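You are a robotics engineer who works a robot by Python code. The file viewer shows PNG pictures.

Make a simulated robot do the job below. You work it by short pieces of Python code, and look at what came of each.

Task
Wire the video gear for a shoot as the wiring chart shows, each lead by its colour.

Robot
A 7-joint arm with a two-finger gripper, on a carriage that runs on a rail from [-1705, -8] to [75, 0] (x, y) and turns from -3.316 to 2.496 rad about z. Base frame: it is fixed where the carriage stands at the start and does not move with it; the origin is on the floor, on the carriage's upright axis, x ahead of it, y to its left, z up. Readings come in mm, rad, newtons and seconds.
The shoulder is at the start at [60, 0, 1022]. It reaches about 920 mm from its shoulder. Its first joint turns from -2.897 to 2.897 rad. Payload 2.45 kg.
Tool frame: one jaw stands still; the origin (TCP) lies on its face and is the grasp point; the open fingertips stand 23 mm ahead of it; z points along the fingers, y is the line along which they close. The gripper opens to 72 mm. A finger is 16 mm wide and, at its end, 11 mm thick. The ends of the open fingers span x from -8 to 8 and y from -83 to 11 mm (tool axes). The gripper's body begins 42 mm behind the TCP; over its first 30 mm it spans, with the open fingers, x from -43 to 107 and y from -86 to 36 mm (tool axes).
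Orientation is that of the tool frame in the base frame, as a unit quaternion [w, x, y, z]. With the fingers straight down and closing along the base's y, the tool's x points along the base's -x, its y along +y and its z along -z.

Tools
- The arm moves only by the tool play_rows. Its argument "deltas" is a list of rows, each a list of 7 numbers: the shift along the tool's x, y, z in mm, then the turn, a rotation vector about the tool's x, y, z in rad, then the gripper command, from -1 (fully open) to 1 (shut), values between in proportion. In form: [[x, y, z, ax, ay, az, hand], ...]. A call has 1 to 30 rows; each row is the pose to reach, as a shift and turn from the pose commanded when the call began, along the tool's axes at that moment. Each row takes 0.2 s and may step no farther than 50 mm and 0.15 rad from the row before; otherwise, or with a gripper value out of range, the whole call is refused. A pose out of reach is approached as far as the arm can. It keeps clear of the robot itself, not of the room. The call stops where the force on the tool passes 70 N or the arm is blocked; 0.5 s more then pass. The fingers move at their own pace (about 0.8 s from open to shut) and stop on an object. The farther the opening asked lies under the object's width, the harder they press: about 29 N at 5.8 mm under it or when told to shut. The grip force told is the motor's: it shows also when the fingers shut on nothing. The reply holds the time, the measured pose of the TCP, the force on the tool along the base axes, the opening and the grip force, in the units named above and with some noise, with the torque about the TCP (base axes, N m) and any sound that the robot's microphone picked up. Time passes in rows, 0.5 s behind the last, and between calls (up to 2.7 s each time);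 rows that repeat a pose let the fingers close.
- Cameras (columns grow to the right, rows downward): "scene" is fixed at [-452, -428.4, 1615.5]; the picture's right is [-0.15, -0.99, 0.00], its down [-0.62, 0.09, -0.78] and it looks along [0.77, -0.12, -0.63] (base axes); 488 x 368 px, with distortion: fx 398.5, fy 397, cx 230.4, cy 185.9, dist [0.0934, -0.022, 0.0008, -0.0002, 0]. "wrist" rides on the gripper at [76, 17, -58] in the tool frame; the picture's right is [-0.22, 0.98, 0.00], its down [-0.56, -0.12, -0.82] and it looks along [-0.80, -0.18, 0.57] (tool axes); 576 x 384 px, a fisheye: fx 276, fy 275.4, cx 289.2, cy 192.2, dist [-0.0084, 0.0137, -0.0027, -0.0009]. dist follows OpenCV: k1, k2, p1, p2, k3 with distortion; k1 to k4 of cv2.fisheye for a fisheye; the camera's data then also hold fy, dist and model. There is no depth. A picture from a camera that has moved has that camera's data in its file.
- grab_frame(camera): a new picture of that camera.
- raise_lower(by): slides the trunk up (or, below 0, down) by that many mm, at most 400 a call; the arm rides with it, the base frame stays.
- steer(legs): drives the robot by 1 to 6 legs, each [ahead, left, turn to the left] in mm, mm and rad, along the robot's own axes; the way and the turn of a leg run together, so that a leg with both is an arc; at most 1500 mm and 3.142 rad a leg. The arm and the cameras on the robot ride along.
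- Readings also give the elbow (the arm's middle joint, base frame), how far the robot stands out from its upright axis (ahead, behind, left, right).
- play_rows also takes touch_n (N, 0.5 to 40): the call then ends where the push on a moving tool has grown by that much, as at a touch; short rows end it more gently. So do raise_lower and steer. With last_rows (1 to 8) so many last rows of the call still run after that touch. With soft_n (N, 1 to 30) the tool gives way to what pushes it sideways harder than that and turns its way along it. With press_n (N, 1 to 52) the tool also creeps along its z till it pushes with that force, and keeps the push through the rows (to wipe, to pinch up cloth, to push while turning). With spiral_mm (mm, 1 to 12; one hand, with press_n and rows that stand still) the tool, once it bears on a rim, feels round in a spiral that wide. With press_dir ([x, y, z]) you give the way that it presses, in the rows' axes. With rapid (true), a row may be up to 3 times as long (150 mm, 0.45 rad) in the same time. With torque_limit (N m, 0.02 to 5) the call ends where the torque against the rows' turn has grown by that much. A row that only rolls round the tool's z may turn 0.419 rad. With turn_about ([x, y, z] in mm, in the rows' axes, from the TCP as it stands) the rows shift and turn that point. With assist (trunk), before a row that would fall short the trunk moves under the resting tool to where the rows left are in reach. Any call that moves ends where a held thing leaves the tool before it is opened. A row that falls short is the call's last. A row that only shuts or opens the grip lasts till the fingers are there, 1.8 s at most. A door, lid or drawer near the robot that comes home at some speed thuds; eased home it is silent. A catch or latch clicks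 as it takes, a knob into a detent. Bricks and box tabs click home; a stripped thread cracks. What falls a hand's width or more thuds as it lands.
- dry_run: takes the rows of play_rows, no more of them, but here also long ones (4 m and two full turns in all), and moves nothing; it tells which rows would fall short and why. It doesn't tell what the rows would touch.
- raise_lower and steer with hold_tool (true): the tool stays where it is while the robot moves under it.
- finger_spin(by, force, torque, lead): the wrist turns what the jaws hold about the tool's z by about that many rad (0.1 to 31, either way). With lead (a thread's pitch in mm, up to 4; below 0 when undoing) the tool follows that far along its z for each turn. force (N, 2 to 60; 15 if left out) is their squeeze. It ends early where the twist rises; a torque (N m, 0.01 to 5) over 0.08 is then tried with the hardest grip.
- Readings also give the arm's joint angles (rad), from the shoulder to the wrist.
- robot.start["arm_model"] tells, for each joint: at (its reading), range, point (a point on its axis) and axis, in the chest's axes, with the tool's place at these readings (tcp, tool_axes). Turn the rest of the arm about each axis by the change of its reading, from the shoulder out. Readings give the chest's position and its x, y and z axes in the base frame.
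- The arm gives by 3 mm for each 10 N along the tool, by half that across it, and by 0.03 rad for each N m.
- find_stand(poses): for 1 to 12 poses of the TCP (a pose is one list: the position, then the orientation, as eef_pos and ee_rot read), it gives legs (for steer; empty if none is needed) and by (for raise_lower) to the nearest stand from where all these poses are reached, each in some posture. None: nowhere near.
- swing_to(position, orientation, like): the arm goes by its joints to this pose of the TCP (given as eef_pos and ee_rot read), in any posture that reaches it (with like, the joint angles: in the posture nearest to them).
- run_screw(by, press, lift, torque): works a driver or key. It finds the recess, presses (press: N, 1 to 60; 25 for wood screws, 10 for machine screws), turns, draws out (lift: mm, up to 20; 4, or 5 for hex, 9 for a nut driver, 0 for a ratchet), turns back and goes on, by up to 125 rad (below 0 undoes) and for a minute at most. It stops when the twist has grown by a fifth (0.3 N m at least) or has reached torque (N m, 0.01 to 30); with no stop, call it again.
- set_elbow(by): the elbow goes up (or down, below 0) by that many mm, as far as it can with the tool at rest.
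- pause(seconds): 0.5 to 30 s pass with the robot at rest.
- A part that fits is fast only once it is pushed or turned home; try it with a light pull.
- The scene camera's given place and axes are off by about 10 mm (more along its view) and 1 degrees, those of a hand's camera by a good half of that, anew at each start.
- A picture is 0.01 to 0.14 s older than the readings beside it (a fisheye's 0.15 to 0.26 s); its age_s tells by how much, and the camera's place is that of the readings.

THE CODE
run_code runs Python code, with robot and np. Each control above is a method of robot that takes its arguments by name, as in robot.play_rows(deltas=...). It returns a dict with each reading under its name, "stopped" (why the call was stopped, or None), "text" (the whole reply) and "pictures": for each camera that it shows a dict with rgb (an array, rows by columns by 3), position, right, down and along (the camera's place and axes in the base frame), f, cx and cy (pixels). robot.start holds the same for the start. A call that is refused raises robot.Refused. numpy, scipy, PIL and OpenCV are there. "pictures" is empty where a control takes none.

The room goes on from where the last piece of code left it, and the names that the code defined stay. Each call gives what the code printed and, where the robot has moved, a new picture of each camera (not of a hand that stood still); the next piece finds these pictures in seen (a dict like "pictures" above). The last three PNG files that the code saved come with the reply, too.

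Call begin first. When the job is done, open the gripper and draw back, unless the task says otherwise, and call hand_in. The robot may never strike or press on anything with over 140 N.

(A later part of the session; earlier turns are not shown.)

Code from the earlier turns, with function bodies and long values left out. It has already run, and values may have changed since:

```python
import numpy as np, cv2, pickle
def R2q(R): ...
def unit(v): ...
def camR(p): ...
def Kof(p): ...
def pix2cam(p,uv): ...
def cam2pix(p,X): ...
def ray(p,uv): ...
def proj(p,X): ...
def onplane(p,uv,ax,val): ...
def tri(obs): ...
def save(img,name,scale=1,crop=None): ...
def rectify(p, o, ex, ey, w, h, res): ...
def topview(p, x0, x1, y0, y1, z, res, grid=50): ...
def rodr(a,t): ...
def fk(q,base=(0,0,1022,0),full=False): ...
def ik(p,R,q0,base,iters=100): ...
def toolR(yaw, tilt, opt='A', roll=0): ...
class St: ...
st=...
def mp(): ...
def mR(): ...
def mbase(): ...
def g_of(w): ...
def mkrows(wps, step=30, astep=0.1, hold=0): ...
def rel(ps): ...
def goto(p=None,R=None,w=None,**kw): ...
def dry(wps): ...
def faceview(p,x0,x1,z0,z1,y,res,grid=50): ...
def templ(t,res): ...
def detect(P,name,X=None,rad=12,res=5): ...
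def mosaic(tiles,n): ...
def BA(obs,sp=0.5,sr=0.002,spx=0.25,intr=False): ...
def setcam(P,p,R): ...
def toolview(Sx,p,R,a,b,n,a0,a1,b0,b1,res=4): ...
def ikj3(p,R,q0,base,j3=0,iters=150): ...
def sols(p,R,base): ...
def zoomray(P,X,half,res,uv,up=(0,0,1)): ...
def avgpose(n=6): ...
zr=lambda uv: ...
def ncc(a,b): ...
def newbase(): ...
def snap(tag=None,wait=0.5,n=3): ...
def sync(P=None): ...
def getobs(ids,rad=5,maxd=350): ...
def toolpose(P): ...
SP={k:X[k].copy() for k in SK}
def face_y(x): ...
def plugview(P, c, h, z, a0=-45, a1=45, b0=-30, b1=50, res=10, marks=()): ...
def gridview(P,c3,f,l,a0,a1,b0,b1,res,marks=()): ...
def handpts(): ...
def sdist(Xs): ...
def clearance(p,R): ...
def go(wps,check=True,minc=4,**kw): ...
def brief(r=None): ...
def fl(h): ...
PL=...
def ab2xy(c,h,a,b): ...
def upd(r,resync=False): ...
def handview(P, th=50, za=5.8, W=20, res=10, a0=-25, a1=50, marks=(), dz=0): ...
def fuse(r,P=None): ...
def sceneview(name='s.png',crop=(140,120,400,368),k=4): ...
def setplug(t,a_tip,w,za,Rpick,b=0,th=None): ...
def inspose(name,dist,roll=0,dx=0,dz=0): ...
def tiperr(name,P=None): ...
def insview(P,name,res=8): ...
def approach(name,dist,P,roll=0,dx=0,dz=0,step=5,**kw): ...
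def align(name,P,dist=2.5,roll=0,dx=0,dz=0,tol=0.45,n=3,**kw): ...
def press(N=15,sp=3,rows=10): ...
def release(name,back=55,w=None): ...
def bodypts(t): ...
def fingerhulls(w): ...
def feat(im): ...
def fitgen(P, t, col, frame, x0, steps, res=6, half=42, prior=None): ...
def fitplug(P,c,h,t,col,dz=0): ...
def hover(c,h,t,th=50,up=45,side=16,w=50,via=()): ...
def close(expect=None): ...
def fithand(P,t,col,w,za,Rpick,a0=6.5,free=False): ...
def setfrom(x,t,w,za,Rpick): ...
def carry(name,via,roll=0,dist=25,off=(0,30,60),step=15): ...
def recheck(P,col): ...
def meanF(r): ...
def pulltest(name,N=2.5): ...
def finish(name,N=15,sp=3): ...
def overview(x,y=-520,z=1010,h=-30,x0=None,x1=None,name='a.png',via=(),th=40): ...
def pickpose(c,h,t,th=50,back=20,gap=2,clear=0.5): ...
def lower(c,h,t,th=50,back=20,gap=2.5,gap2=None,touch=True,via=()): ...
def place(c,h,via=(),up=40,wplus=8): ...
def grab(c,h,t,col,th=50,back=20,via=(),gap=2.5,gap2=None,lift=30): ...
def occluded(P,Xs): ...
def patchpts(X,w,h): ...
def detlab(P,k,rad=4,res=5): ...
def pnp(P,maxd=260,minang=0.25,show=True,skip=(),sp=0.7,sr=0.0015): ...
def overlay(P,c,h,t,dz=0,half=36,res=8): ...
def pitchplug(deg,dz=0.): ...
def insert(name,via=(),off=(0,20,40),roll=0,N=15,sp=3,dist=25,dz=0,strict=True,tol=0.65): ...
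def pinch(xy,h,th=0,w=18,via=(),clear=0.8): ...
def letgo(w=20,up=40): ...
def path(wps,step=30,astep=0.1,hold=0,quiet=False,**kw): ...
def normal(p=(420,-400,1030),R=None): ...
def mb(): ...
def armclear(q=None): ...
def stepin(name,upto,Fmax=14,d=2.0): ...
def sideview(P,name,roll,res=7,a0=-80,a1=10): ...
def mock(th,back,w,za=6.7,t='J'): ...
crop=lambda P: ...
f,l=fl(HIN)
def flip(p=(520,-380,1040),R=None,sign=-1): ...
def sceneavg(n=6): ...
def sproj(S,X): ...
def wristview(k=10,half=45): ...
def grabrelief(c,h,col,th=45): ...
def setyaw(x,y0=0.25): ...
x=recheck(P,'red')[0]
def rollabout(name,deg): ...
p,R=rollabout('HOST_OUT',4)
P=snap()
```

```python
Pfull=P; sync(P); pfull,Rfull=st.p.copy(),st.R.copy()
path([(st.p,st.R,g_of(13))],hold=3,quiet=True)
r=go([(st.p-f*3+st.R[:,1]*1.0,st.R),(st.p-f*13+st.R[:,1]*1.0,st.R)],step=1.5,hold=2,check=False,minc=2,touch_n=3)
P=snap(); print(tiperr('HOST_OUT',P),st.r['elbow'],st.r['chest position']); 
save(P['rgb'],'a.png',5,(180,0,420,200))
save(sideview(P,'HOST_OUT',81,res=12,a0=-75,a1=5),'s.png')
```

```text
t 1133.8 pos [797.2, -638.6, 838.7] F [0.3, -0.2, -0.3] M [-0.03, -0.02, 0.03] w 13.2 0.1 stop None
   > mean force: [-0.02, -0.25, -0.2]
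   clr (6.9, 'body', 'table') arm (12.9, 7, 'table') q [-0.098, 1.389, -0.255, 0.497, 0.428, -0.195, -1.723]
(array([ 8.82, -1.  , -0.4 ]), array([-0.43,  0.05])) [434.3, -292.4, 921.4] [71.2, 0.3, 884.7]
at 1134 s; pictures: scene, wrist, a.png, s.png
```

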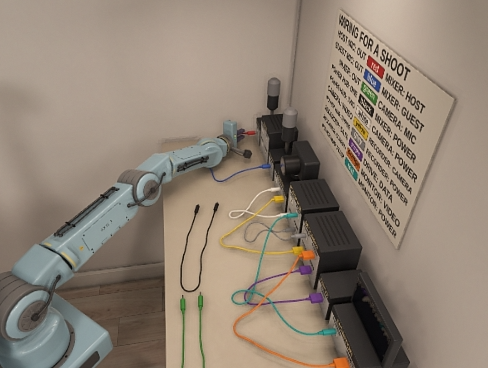

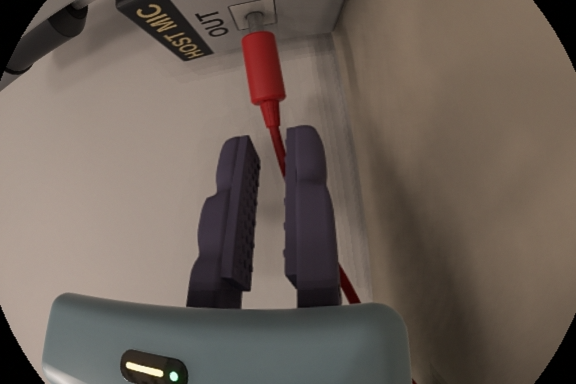

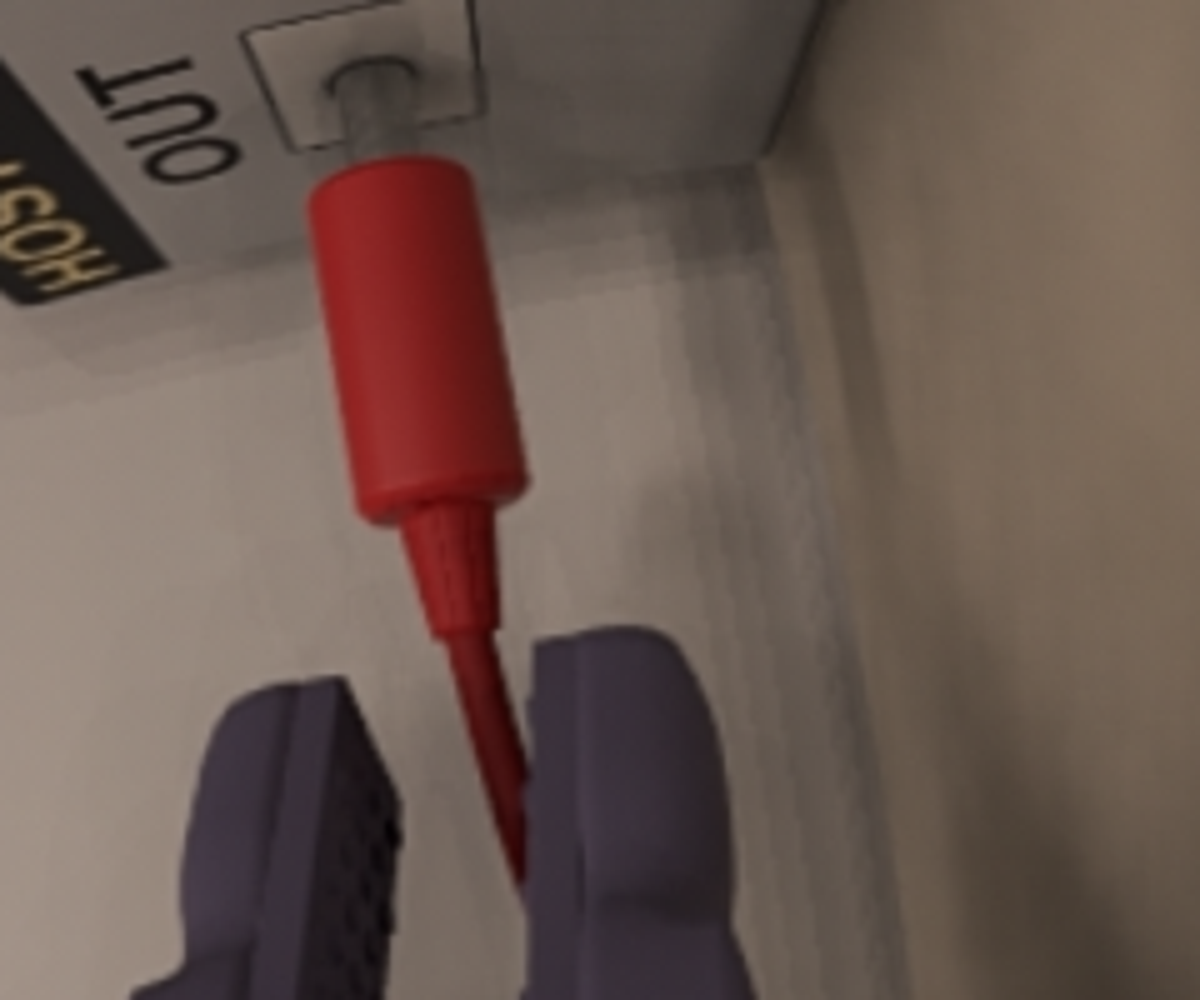

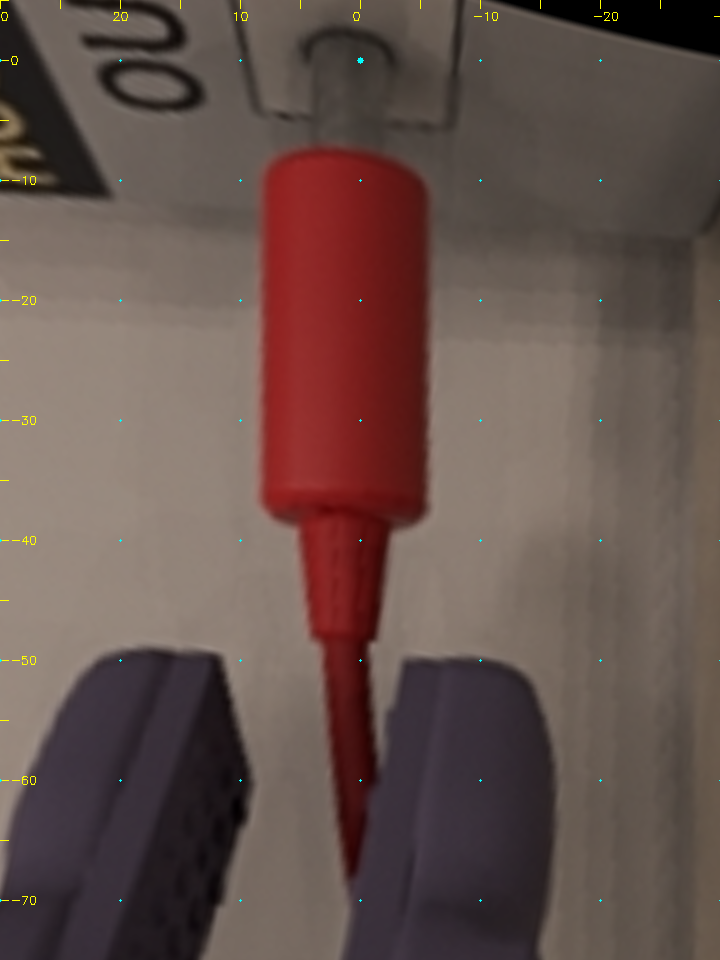

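```python
sync(P); go([(st.p-f*1.5-st.R[:,1]*2.6,st.R)],step=1,hold=2,check=False,quiet=True,minc=2)
close(2.2); P=snap(); v0=sideview(P,'HOST_OUT',81,res=9,a0=-75,a1=5); sync(P); print(tiperr('HOST_OUT',P))
def pushsteps(n,d=1.5,Fmax=14,name='HOST_OUT'):
    for i in range(n):
        r=go([(st.p+f*d,st.R)],step=1,hold=4,check=False,quiet=True,minc=2); F=meanF(r); e,a=tiperr(name)
        print(e,a,'F',np.array([-F@f,F@l,F[2]]),'j4',r['joint angles'][3],r['elbow'][2],r['chest position'][2],armclear())
        if 'heard' in r['text']: brief(); break
        if np.linalg.norm(F)>Fmax or r['joint angles'][3]<0.22 or armclear()[0]<5: break
    return r
r=pushsteps(4)
P=snap(); save(np.hstack([v0,sideview(P,'HOST_OUT',81,res=9,a0=-75,a1=5)]),'s.png')
```

```text
closed w 2.4 29.1 F [-0.8, -0.9, 0.4]
(array([7.21, 0.27, 1.49]), array([-0.15, -0.13]))
[7.98 0.52 0.84] [ 0.04 -0.18] F [ 1.78 -0.26  0.88] j4 0.489 919.8 884.7 (15.4, 7, 'table')
[9.06 0.64 1.36] [ 0.1  -0.25] F [ 4.77 -0.13  0.15] j4 0.469 919.6 884.7 (16.0, 7, 'table')
[9.54 2.43 1.43] [ 0.22 -0.28] F [ 7.05 -0.17 -0.09] j4 0.438 913.6 884.7 (16.1, 7, 'table')
[11.59  2.3   2.76] [ 0.3  -0.15] F [ 9.27  0.11 -0.25] j4 0.408 908.1 884.7 (17.1, 7, 'table')
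at 1143 s; pictures: scene, wrist, s.png
```

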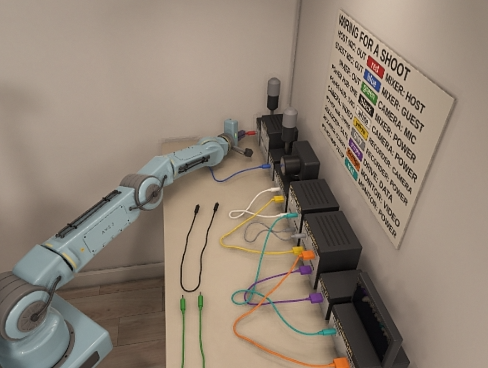

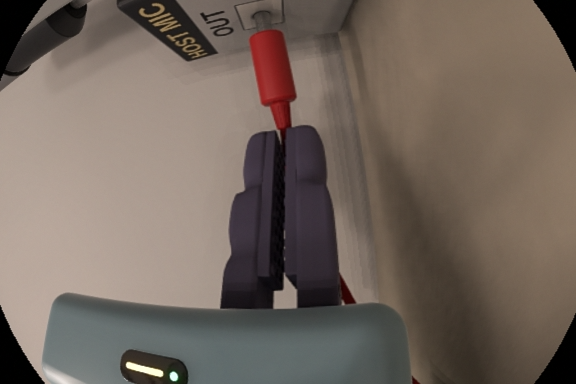

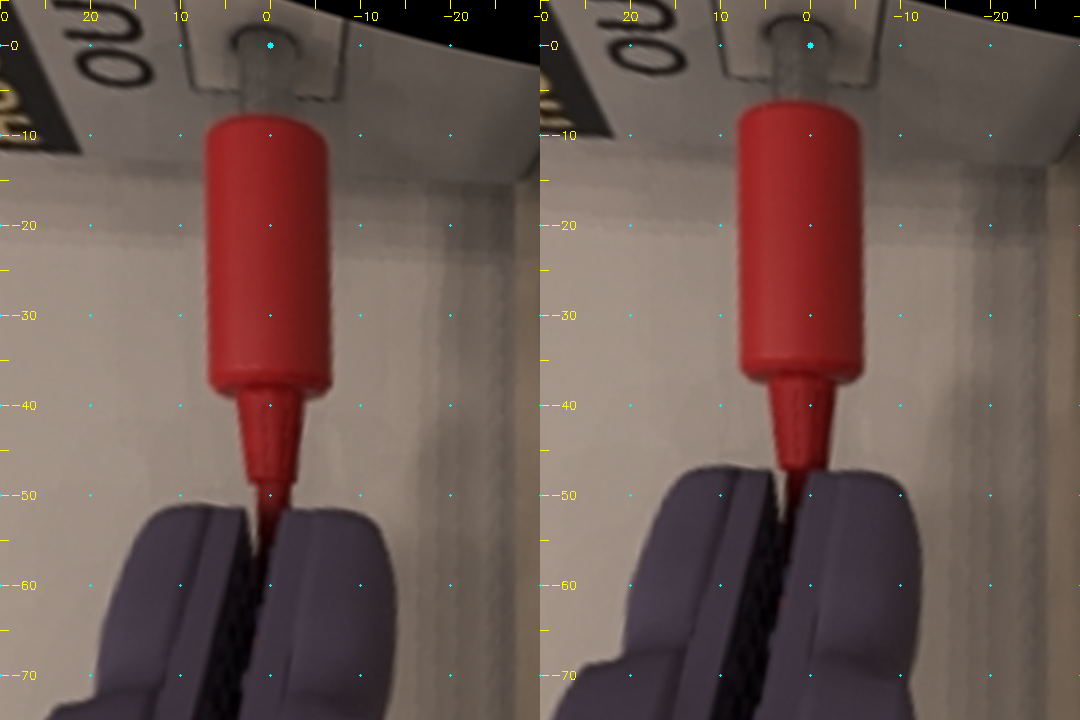

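```python
Pa=P
r=pushsteps(3,d=-1.5)
P=snap(); save(np.hstack([v0,sideview(Pa,'HOST_OUT',81,res=9,a0=-75,a1=5),sideview(P,'HOST_OUT',81,res=9,a0=-75,a1=5)]),'s.png'); print(st.r['gripper_width'])
```

```text
[10.68  2.3   1.32] [ 0.14 -0.24] F [5.93 0.53 0.19] j4 0.424 911.5 884.7 (15.8, 7, 'table')
[10.51  0.54  2.69] [ 0.08 -0.13] F [4.05 0.83 0.03] j4 0.456 915.4 884.7 (16.7, 7, 'table')
[9.01 0.17 0.91] [-0.09 -0.26] F [0.91 0.53 0.73] j4 0.482 921.5 884.7 (15.7, 7, 'table')
2.0
at 1148 s; pictures: scene, wrist, s.png
```

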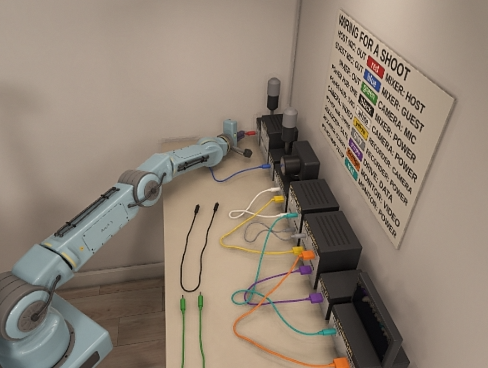

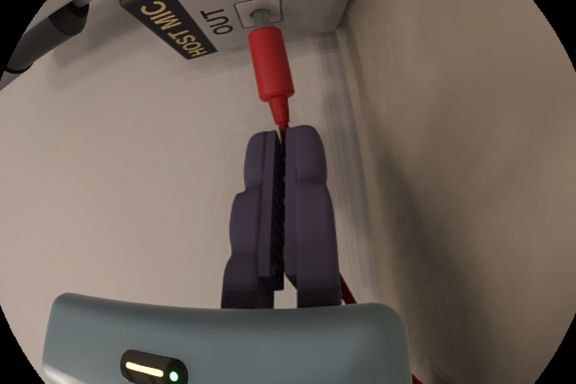

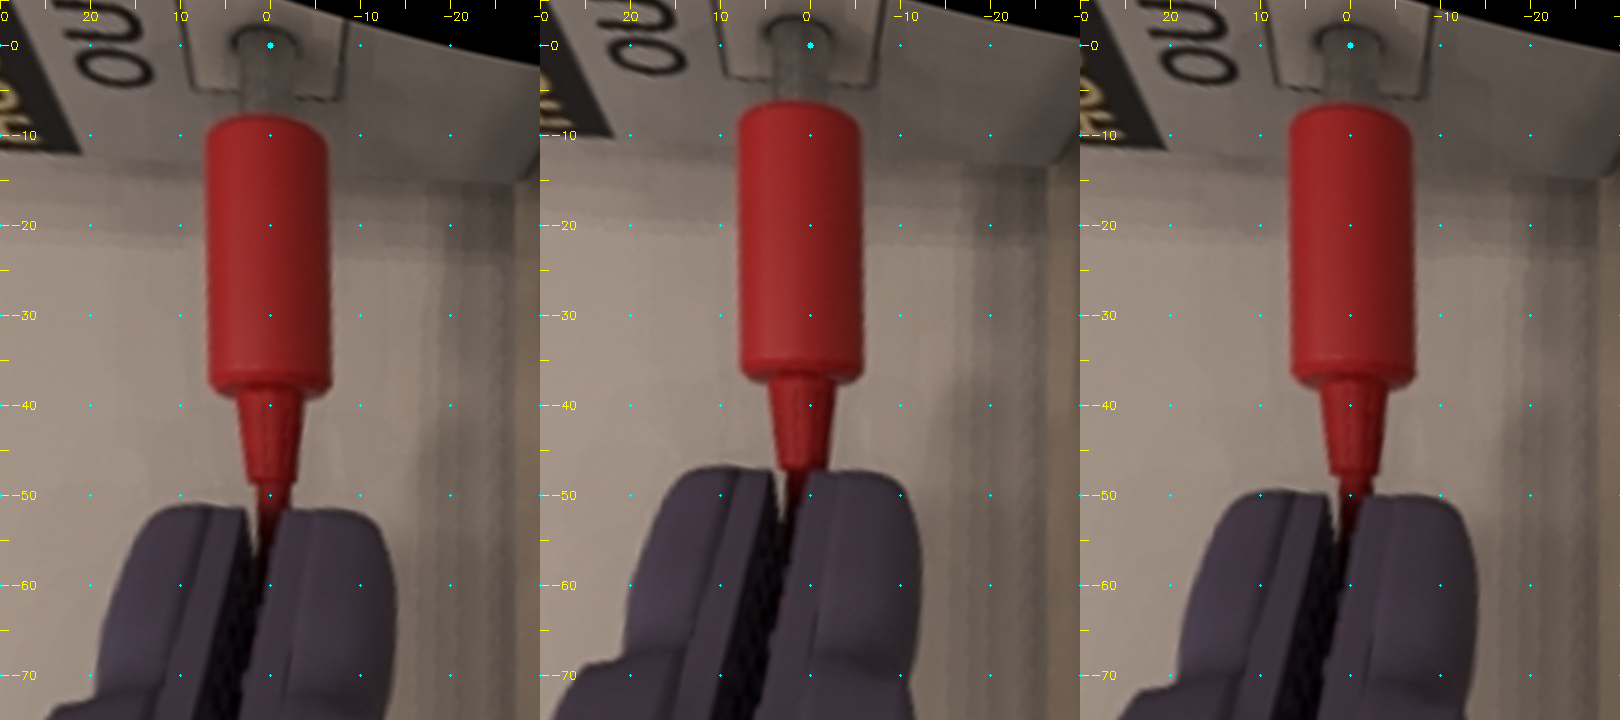

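```python
def pushsteps2(n,d=1.5,Fmax=15,name='HOST_OUT',l0=0.0,z0=1.0):
    for i in range(n):
        e,a=tiperr(name); corr=-l*np.clip(0.5*(e[1]-l0),-0.7,0.7)-np.array([0,0,np.clip(0.25*(e[2]-z0),-0.3,0.3)])
        r=go([(st.p+f*d+corr,st.R)],step=1,hold=3,check=False,quiet=True,minc=2); F=meanF(r); e,a=tiperr(name)
        print(e,a,'F',np.array([-F@f,F@l,F[2]]),'j4',r['joint angles'][3],r['elbow'][2],r['chest position'][2],armclear())
        if 'heard' in r['text']: brief(); break
        if np.linalg.norm(F)>Fmax or r['joint angles'][3]<0.225 or armclear()[0]<5: break
    return r
r=pushsteps2(11)
Pa=P=snap(); save(np.hstack([v0,sideview(P,'HOST_OUT',81,res=9,a0=-75,a1=5)]),'s.png'); print(st.r['gripper_width'])
```

```text
[9.86 0.26 1.16] [ 0.12 -0.19] F [3.38 1.12 0.27] j4 0.471 921.8 884.7 (15.9, 7, 'table')
[10.6   0.97  3.48] [ 0.12 -0.13] F [4.87 0.02 0.3 ] j4 0.445 916.5 884.7 (17.4, 7, 'table')
[11.42  1.09  1.44] [ 0.25 -0.23] F [6.54 0.68 0.42] j4 0.436 914.1 884.6 (16.3, 7, 'table')
[11.19  1.85  2.01] [ 0.32 -0.21] F [9.25 0.03 0.03] j4 0.419 911.9 884.6 (16.8, 7, 'table')
[12.9   1.05  1.21] [ 0.35 -0.22] F [12.    0.09  0.16] j4 0.403 909.5 884.8 (15.6, 7, 'table')
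[14.12  1.51  1.91] [ 0.41 -0.22] F [10.29  1.37  0.75] j4 0.389 906.3 884.8 (16.4, 7, 'table')
[16.3   0.87  0.61] [ 0.43 -0.16] F [11.21  1.57  0.95] j4 0.344 897.4 884.8 (14.8, 7, 'table')
[16.08  1.09  1.43] [ 0.51 -0.1 ] F [11.77  2.16  0.77] j4 0.349 896.6 884.8 (15.5, 7, 'table')
[16.91  0.93  1.24] [ 0.6  -0.15] F [13.08  2.98  0.85] j4 0.332 894.7 884.8 (15.8, 7, 'table')
[18.5   0.52  0.91] [ 0.57 -0.09] F [13.2   3.3   0.75] j4 0.307 890.3 884.8 (14.9, 7, 'table')
[19.72  0.2   2.82] [ 0.6  -0.09] F [13.6   3.96  0.04] j4 0.236 876.4 881.5 (12.1, 2, 'table')
2.0
at 1161 s; pictures: scene, wrist, s.png
```

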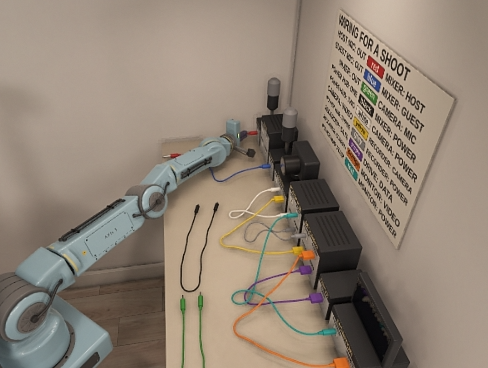

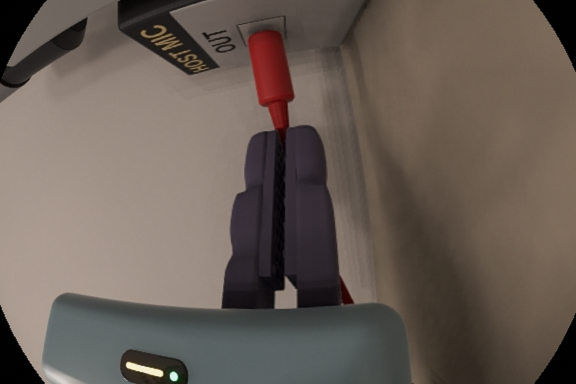

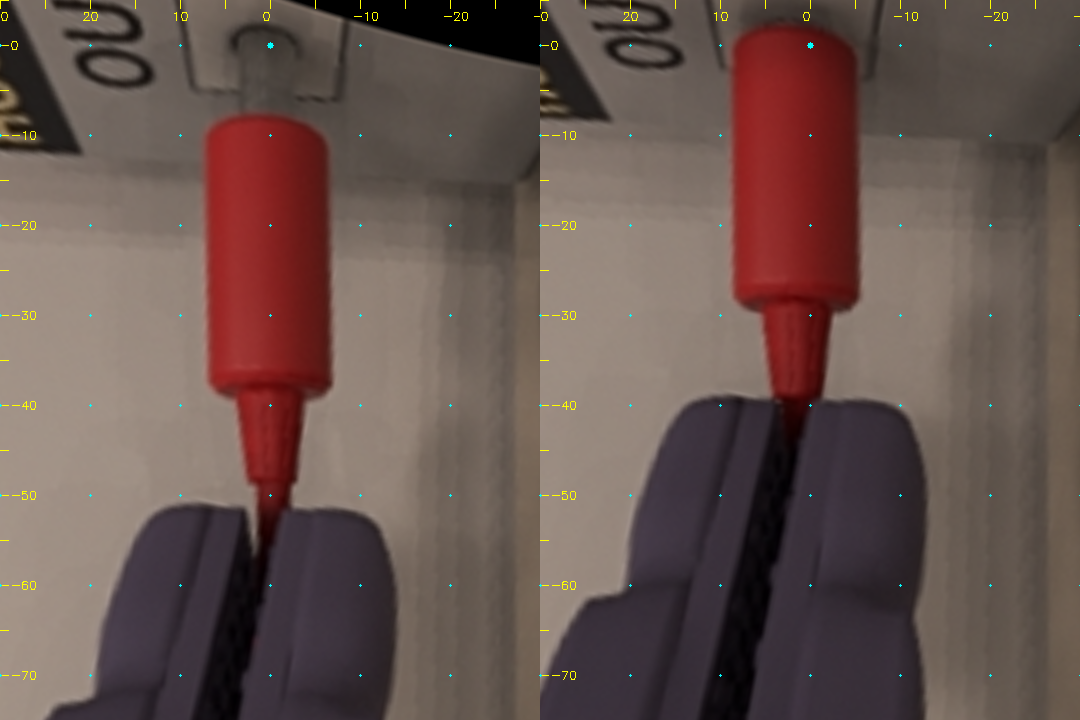

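```python
def unload(n=8):
    for i in range(n):
        r=go([(st.p,st.R)],hold=3,check=False,quiet=True,minc=2) if i==0 else r
        F=meanF(r); Fa=-F@f
        if abs(Fa)<1.5 and abs(F@l)<1.2: break
        r=go([(st.p-f*np.clip(Fa*0.4,-1,3)+l*np.clip(F@l*0.3,-1.2,1.2),st.R)],step=1,hold=3,check=False,quiet=True,minc=2)
        F=meanF(r); print('unload',tiperr('HOST_OUT')[0],np.array([-F@f,F@l,F[2]]))
    return r
r=unload()
path([(st.p,st.R,g_of(10))],hold=3,quiet=True); P=snap(); v1=sideview(P,'HOST_OUT',81,res=9,a0=-70,a1=10); print(tiperr('HOST_OUT',P))
save(v1,'s.png')
```

```text
unload [18.71  1.37  2.26] [4.4  0.33 0.7 ]
unload [17.27  0.72  1.04] [1.49 1.39 0.83]
unload [17.25  0.85  1.4 ] [1.26 1.08 1.08]
(array([17.8 ,  0.19,  1.05]), array([ 0.48, -0.14]))
at 1168 s; pictures: scene, wrist, s.png
```

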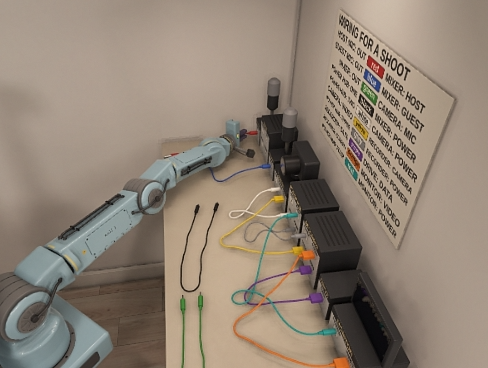

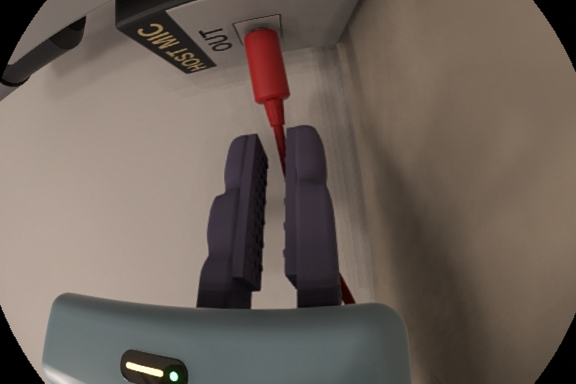

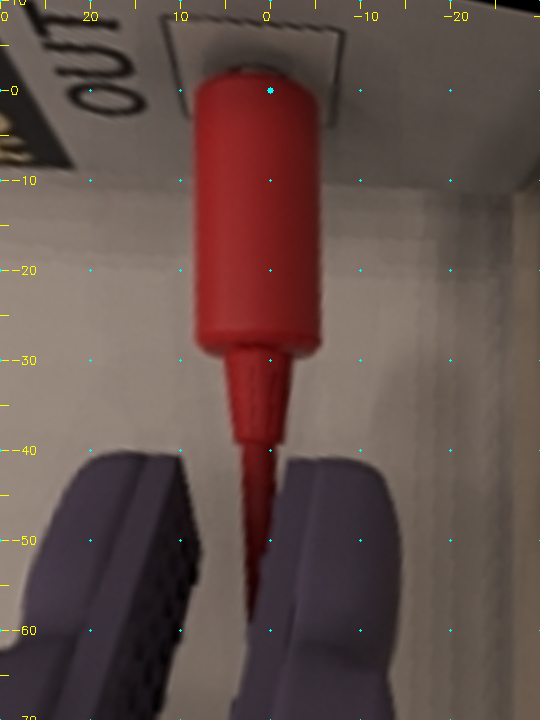

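```python
sync(P); go([(st.p-f*4.5-st.R[:,1]*0.8+l*0.5,st.R)],step=1,hold=3,check=False,quiet=True,minc=2)
close(2.2); P=snap(); v0=sideview(P,'HOST_OUT',81,res=9,a0=-70,a1=10); print(tiperr('HOST_OUT',P))
def pushsteps3(n,d=1.5,Fmax=17,name='HOST_OUT',lat=0.3):
    F=np.zeros(3)
    for i in range(n):
        corr=l*np.clip(0.2*(F@l)-lat,-0.7,0.7)
        r=go([(st.p+f*d+corr,st.R)],step=1,hold=3,check=False,quiet=True,minc=2); F=meanF(r); e,a=tiperr(name)
        print(e,a,'F',np.array([-F@f,F@l,F[2]]),'j4',r['joint angles'][3],r['elbow'][2],r['chest position'][2],armclear())
        if 'heard' in r['text']: brief(); break
        if np.linalg.norm(F)>Fmax or r['joint angles'][3]<0.225 or armclear()[0]<5: break
    return r
r=pushsteps3(10)
Pa=P=snap(); save(np.hstack([v0,sideview(P,'HOST_OUT',81,res=9,a0=-70,a1=10)]),'s.png'); print(st.r['gripper_width'])
```

```text
closed w 2.7 29.2 F [1.1, -0.1, 1.4]
(array([13.03,  0.83,  1.76]), array([ 0.48, -0.1 ]))
[14.71  1.11  2.82] [ 0.55 -0.06] F [ 2.11  0.12 -0.03] j4 0.401 904.2 883.2 (17.2, 7, 'table')
[14.86  1.22  2.61] [ 0.73 -0.17] F [4.57 0.21 0.17] j4 0.389 906.2 883.2 (17.3, 7, 'table')
[15.99  2.65  2.08] [ 0.82 -0.06] F [6.62 0.63 0.19] j4 0.325 894.5 883.2 (16.4, 7, 'table')
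[17.09  3.19  2.56] [ 0.92 -0.1 ] F [ 7.79  1.27 -0.23] j4 0.26 878.4 883.2 (15.6, 2, 'table')
[17.47  2.63  2.49] [ 1.   -0.16] F [8.89 2.75 0.25] j4 0.25 876.3 883.2 (14.4, 2, 'table')
[18.15  2.5   3.92] [ 0.99 -0.07] F [9.28 2.92 0.44] j4 0.187 873.4 887.8 (8.2, 1, 'table')
2.7
at 1179 s; pictures: scene, wrist, s.png
```

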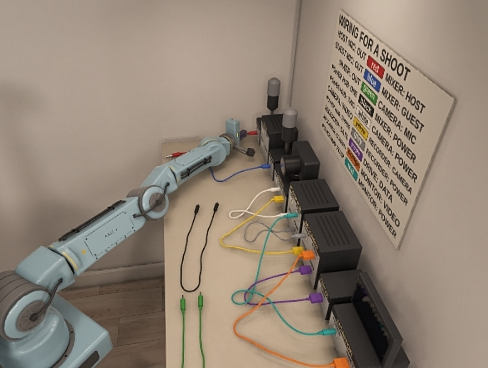

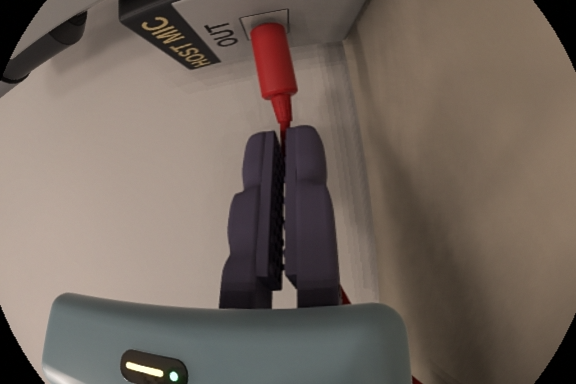

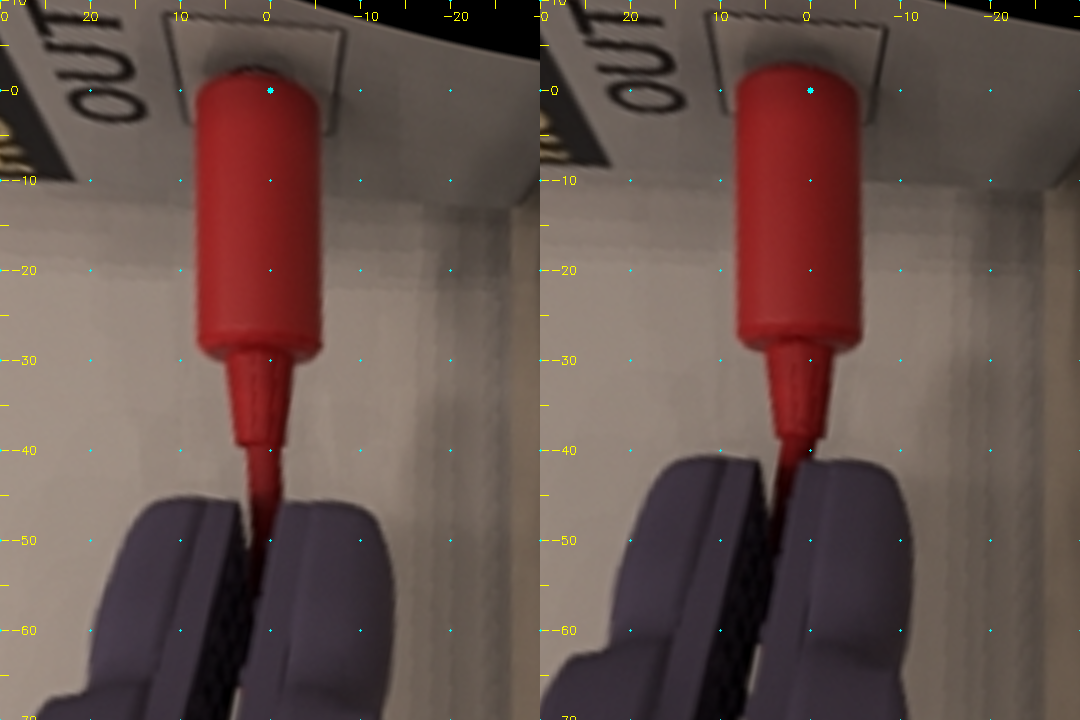

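```python
def mv(df=0,dl=0,dz=0,name='HOST_OUT'):
    r=go([(st.p+f*df+l*dl+[0,0,dz],st.R)],step=1,hold=3,check=False,quiet=True,minc=2); F=meanF(r); e,a=tiperr(name)
    cmd=st.p+st.R@st.pl['tip']-SP[name]
    print(e,a,'cmd',np.array([cmd@f,cmd@l,cmd[2]]),'F',np.array([-F@f,F@l,F[2]]),'j4',r['joint angles'][3],r['elbow'][2],r['chest position'][2],armclear())
    if 'heard' in r['text']: brief()
    return r
for d in [(-3,0,-1),(-1.5,-1,-1),(0,-1,-0.5),(0,-1,0)]:
    r=mv(*d)
    if 'heard' in r['text']: break
P=snap(); save(np.hstack([v0,sideview(P,'HOST_OUT',81,res=9,a0=-70,a1=10)]),'s.png')
```

```text
[16.82  3.    1.72] [ 0.89 -0.11] cmd [19.32  0.01  0.84] F [ 7.2   1.64 -0.51] j4 0.239 878.3 889.4 (14.8, 2, 'table')
[16.28  0.07 -0.37] [ 0.69 -0.14] cmd [17.82 -0.99 -0.16] F [ 4.61  0.92 -0.22] j4 0.374 900.9 889.4 (14.6, 7, 'table')
[16.19 -0.78 -0.02] [ 0.81 -0.14] cmd [17.82 -1.99 -0.66] F [ 5.2   0.97 -0.22] j4 0.394 907.6 889.4 (14.9, 7, 'table')
[15.56 -1.08  0.92] [ 0.83 -0.1 ] cmd [17.82 -2.99 -0.66] F [ 5.71  1.12 -0.47] j4 0.415 907.3 889.4 (15.8, 7, 'table')
at 1185 s; pictures: scene, wrist, s.png
```

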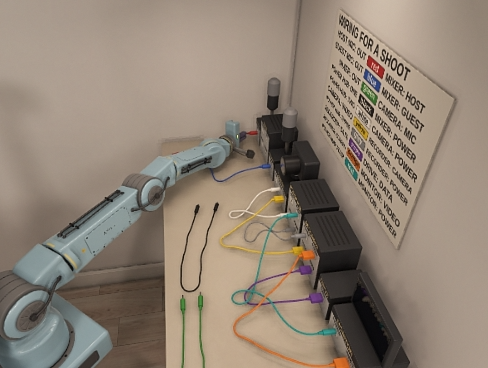

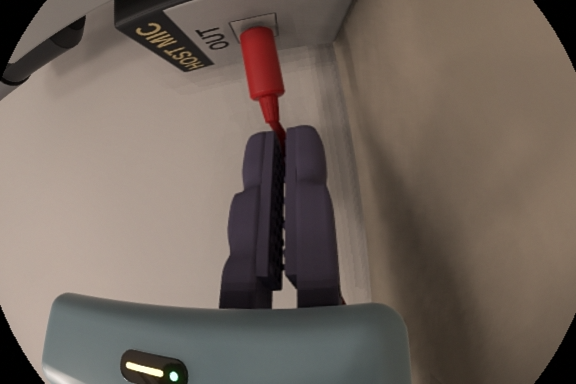

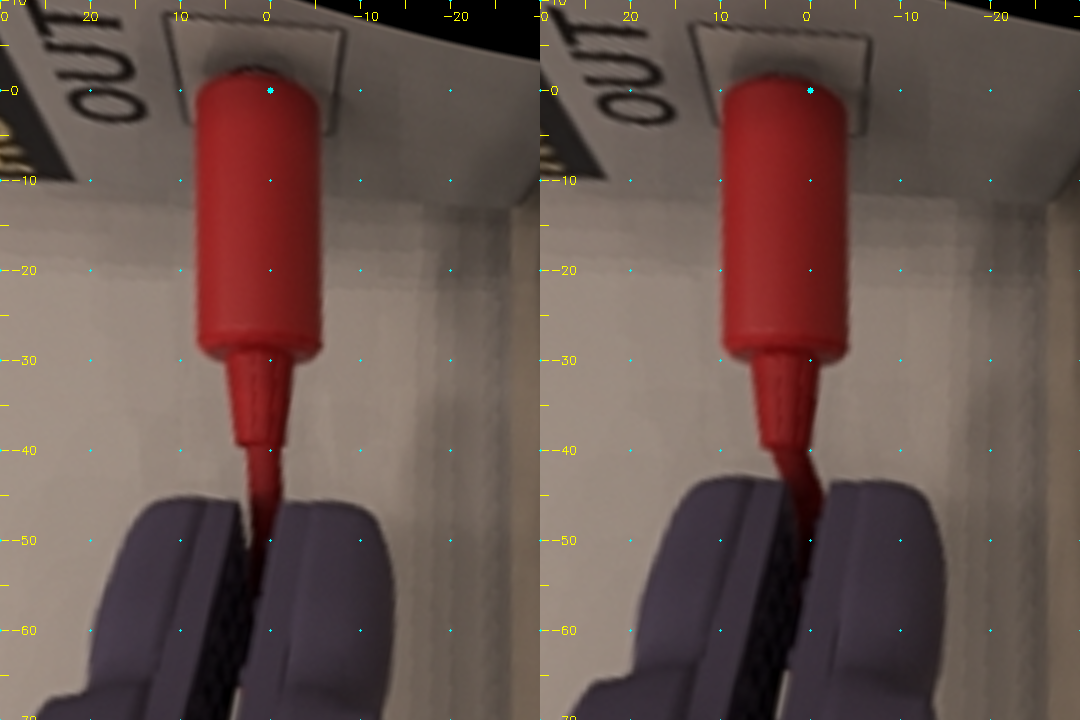

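```python
vs=[]
for d in [(0,0,2.2),(1.5,0,0),(1.5,-0.3,0),(1.2,-0.3,0),(1.2,-0.3,0)]:
    r=mv(*d)
    if 'heard' in r['text'] or r['joint angles'][3]<0.22: break
P=snap(); save(np.hstack([v0,sideview(P,'HOST_OUT',81,res=9,a0=-70,a1=10)]),'s.png')
```

```text
[15.53 -0.56  2.27] [ 0.82 -0.21] cmd [17.82 -2.99  1.54] F [ 6.36  0.29 -0.76] j4 0.414 909.3 889.4 (17.6, 7, 'table')
[17.31 -1.09  1.8 ] [ 0.84 -0.2 ] cmd [19.32 -2.99  1.54] F [ 8.29  0.04 -1.11] j4 0.387 907.6 889.4 (17.0, 7, 'table')
[19.4  -1.17  0.41] [ 0.81 -0.26] cmd [20.82 -3.29  1.54] F [ 9.52 -0.98 -1.89] j4 0.34 900.0 889.4 (16.5, 7, 'table')
[19.57 -1.64  0.9 ] [ 0.82 -0.26] cmd [22.02 -3.59  1.54] F [ 9.42 -1.17 -2.37] j4 0.353 899.8 889.4 (17.2, 7, 'table')
[21.29 -3.2  -0.26] [ 0.77 -0.3 ] cmd [23.22 -3.89  1.54] F [ 8.52 -2.63 -3.15] j4 0.34 896.5 889.4 (16.2, 7, 'table')
at 1191 s; pictures: scene, wrist, s.png
```

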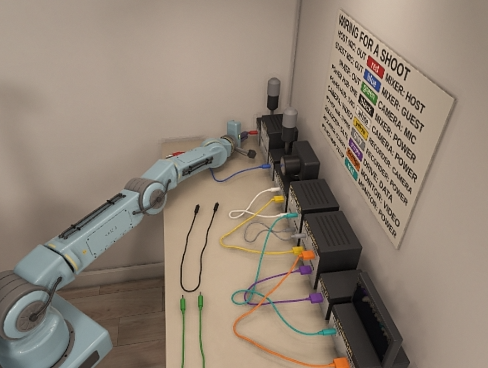

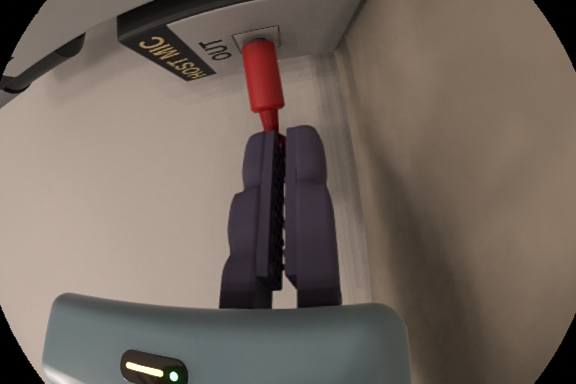

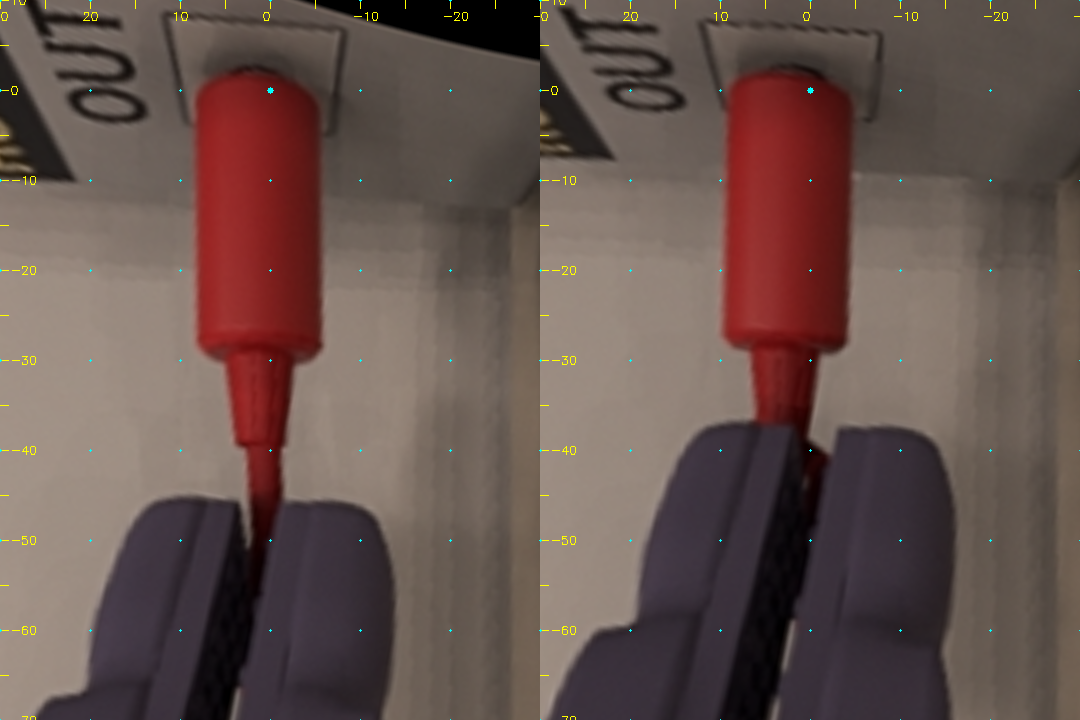

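```python
for d in [(-3,1.2,0.5),(-3,1.2,0),(-3,1,-0.5)]: r=mv(*d)
path([(st.p,st.R,g_of(10))],hold=3,quiet=True); r=mv(2,0,-1.0)
P=snap(); save(np.hstack([v1,sideview(P,'HOST_OUT',81,res=9,a0=-70,a1=10)]),'s.png')
```

```text
[19.48 -2.98  0.48] [ 0.64 -0.41] cmd [20.22 -2.69  2.04] F [ 5.57 -1.62 -2.69] j4 0.375 907.1 889.4 (17.4, 7, 'table')
[16.47 -0.81  2.7 ] [ 0.53 -0.19] cmd [17.22 -1.49  2.04] F [ 1.25 -1.09 -2.25] j4 0.394 908.5 889.4 (18.5, 7, 'table')
[14.9  -1.54  2.02] [ 0.44 -0.12] cmd [14.22 -0.49  1.54] F [-3.48  0.28 -0.56] j4 0.428 911.0 889.4 (17.7, 7, 'table')
[15.02 -0.14  1.3 ] [ 0.45 -0.16] cmd [16.22 -0.49  0.54] F [ 1.7  -0.76 -0.8 ] j4 0.405 910.5 889.4 (16.8, 7, 'table')
at 1199 s; pictures: scene, wrist, s.png
```

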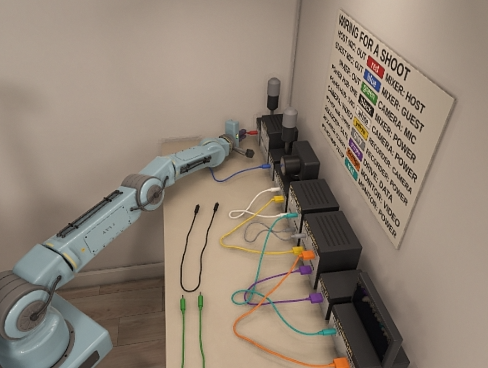

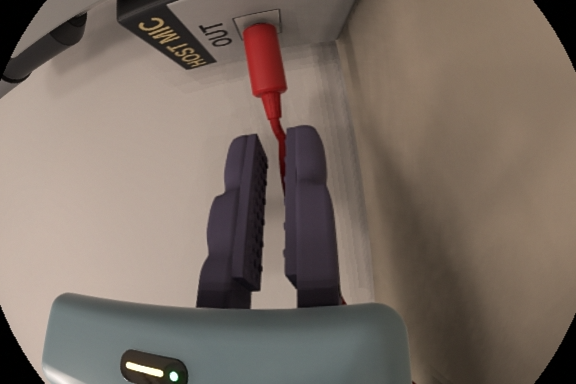

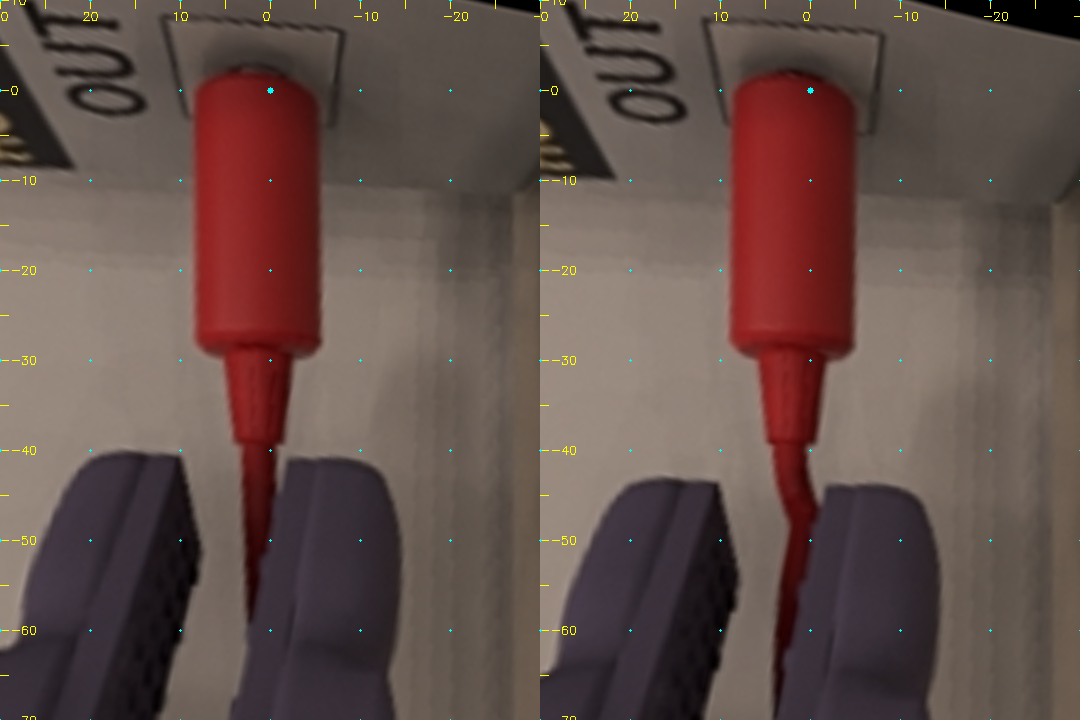

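```python
for d in [(-1,0,-2.5),(2.5,-1,0)]: r=mv(*d)
P=snap(); va=sideview(P,'HOST_OUT',81,res=9,a0=-70,a1=10)
r=mv(0,0,2.5); P=snap(); save(np.hstack([v1,va,sideview(P,'HOST_OUT',81,res=9,a0=-70,a1=10)]),'s.png')
```

```text
[13.78 -1.13 -1.76] [ 0.45 -0.14] cmd [15.22 -0.49 -1.96] F [ 0.17 -0.05 -0.15] j4 0.44 910.1 889.4 (13.8, 7, 'table')
[17.34 -1.27 -2.45] [ 0.45 -0.2 ] cmd [17.72 -1.49 -1.96] F [-0.11 -0.44  0.1 ] j4 0.386 903.7 889.4 (13.3, 7, 'table')
[16.98 -1.49  0.79] [ 0.45 -0.16] cmd [17.72 -1.49  0.54] F [ 0.14  0.05 -0.36] j4 0.389 907.4 889.4 (16.7, 7, 'table')
at 1204 s; pictures: scene, wrist, s.png
```

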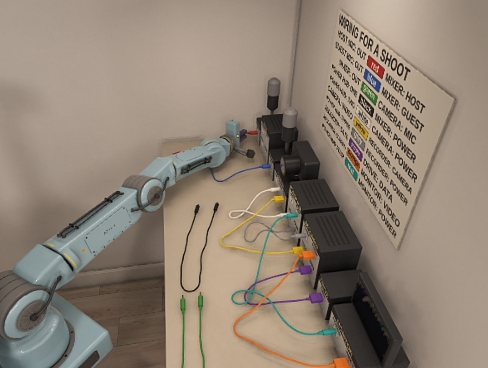

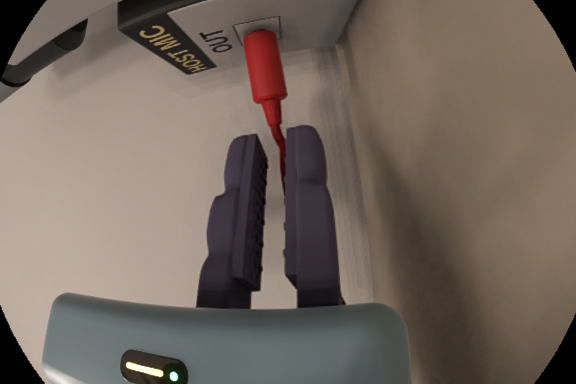

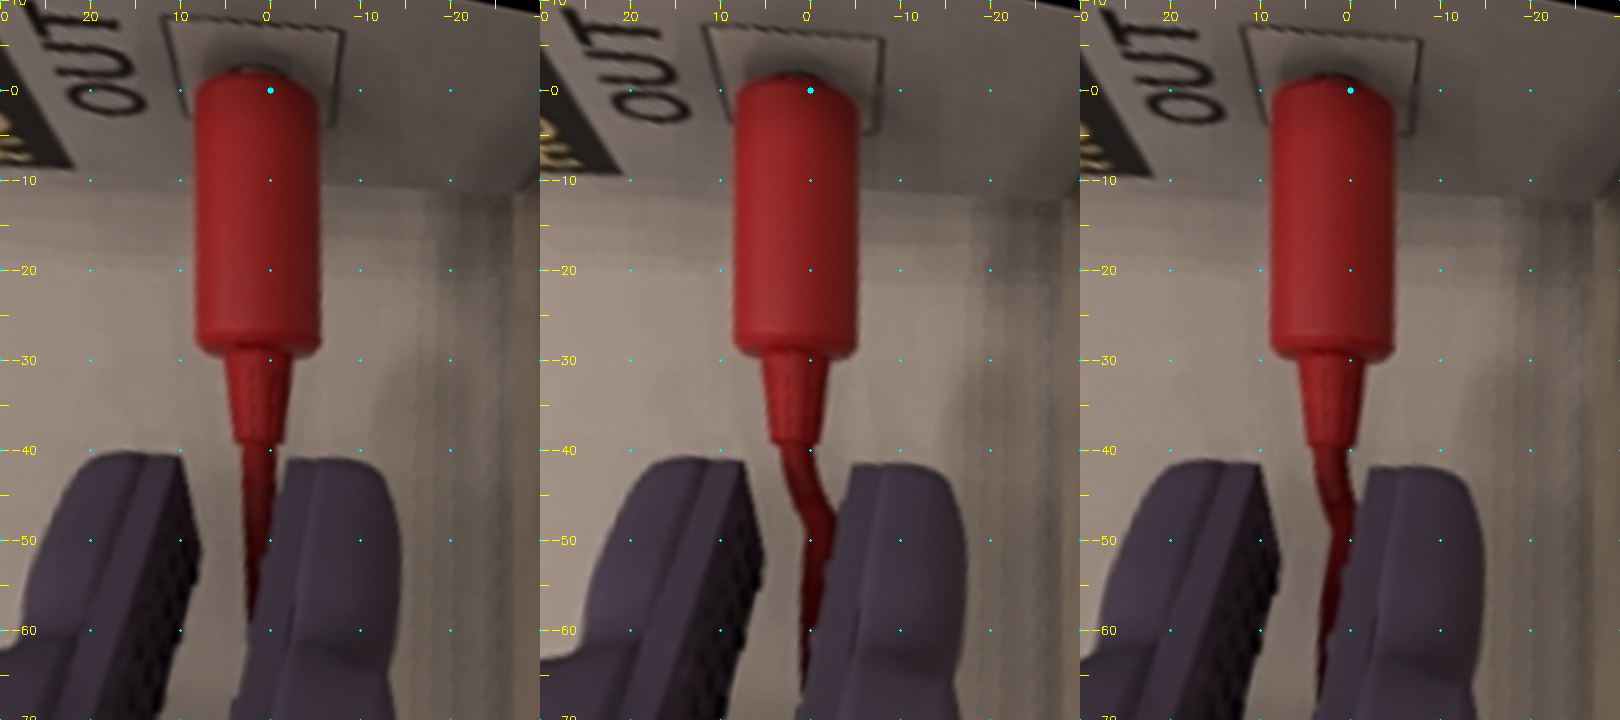

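```python
r=mv(0,0,1.5); close(2.2); r=mv(0,0,0); P=snap(); va=sideview(P,'HOST_OUT',81,res=9,a0=-70,a1=10)
for i in range(8):
    F=meanF(r); r=mv(1.3,float(np.clip(-0.3-0.25*(F@l),-0.7,0.4)) ,float(np.clip(-0.3*F[2],-0.4,0.4)))
    if 'heard' in r['text'] or r['joint angles'][3]<0.22 or np.linalg.norm(meanF(r))>18: break
P=snap(); save(np.hstack([va,sideview(P,'HOST_OUT',81,res=9,a0=-70,a1=10)]),'s.png')
```

```text
[17.55 -1.79  1.66] [ 0.42 -0.19] cmd [17.72 -1.49  2.04] F [ 0.31 -0.04 -0.73] j4 0.393 903.9 889.4 (17.6, 7, 'table')
closed w 2.9 28.6 F [0.8, -1.2, -0.6]
[17.63 -2.41  2.5 ] [ 0.44 -0.19] cmd [17.72 -1.49  2.04] F [-0.59  0.07 -0.57] j4 0.414 910.8 889.4 (18.4, 7, 'table')
[18.79 -2.7   2.51] [ 0.4  -0.22] cmd [19.02 -1.81  2.21] F [ 0.97 -0.38 -1.  ] j4 0.398 910.1 889.4 (18.6, 7, 'table')
[19.5  -2.08  1.28] [ 0.51 -0.31] cmd [20.32 -2.01  2.51] F [ 2.56 -0.6  -1.35] j4 0.36 902.6 889.4 (18.2, 7, 'table')
[20.02 -0.76  2.74] [ 0.65 -0.26] cmd [21.62 -2.17  2.91] F [ 4.73 -0.73 -1.23] j4 0.316 894.9 889.4 (19.1, 7, 'table')
[20.65 -0.86  2.95] [ 0.71 -0.23] cmd [22.92 -2.28  3.28] F [ 6.14 -0.37 -1.63] j4 0.276 887.3 889.4 (19.3, 7, 'table')
[21.34 -0.64  4.02] [ 0.74 -0.12] cmd [24.22 -2.49  3.68] F [ 6.25 -0.13 -0.38] j4 0.22 873.5 886.0 (12.8, 1, 'table')
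[22.89 -2.41  4.63] [ 0.6  -0.05] cmd [25.52 -2.75  3.79] F [5.27 0.28 1.83] j4 0.218 877.5 886.0 (12.7, 1, 'table')
at 1215 s; pictures: scene, wrist, s.png
```

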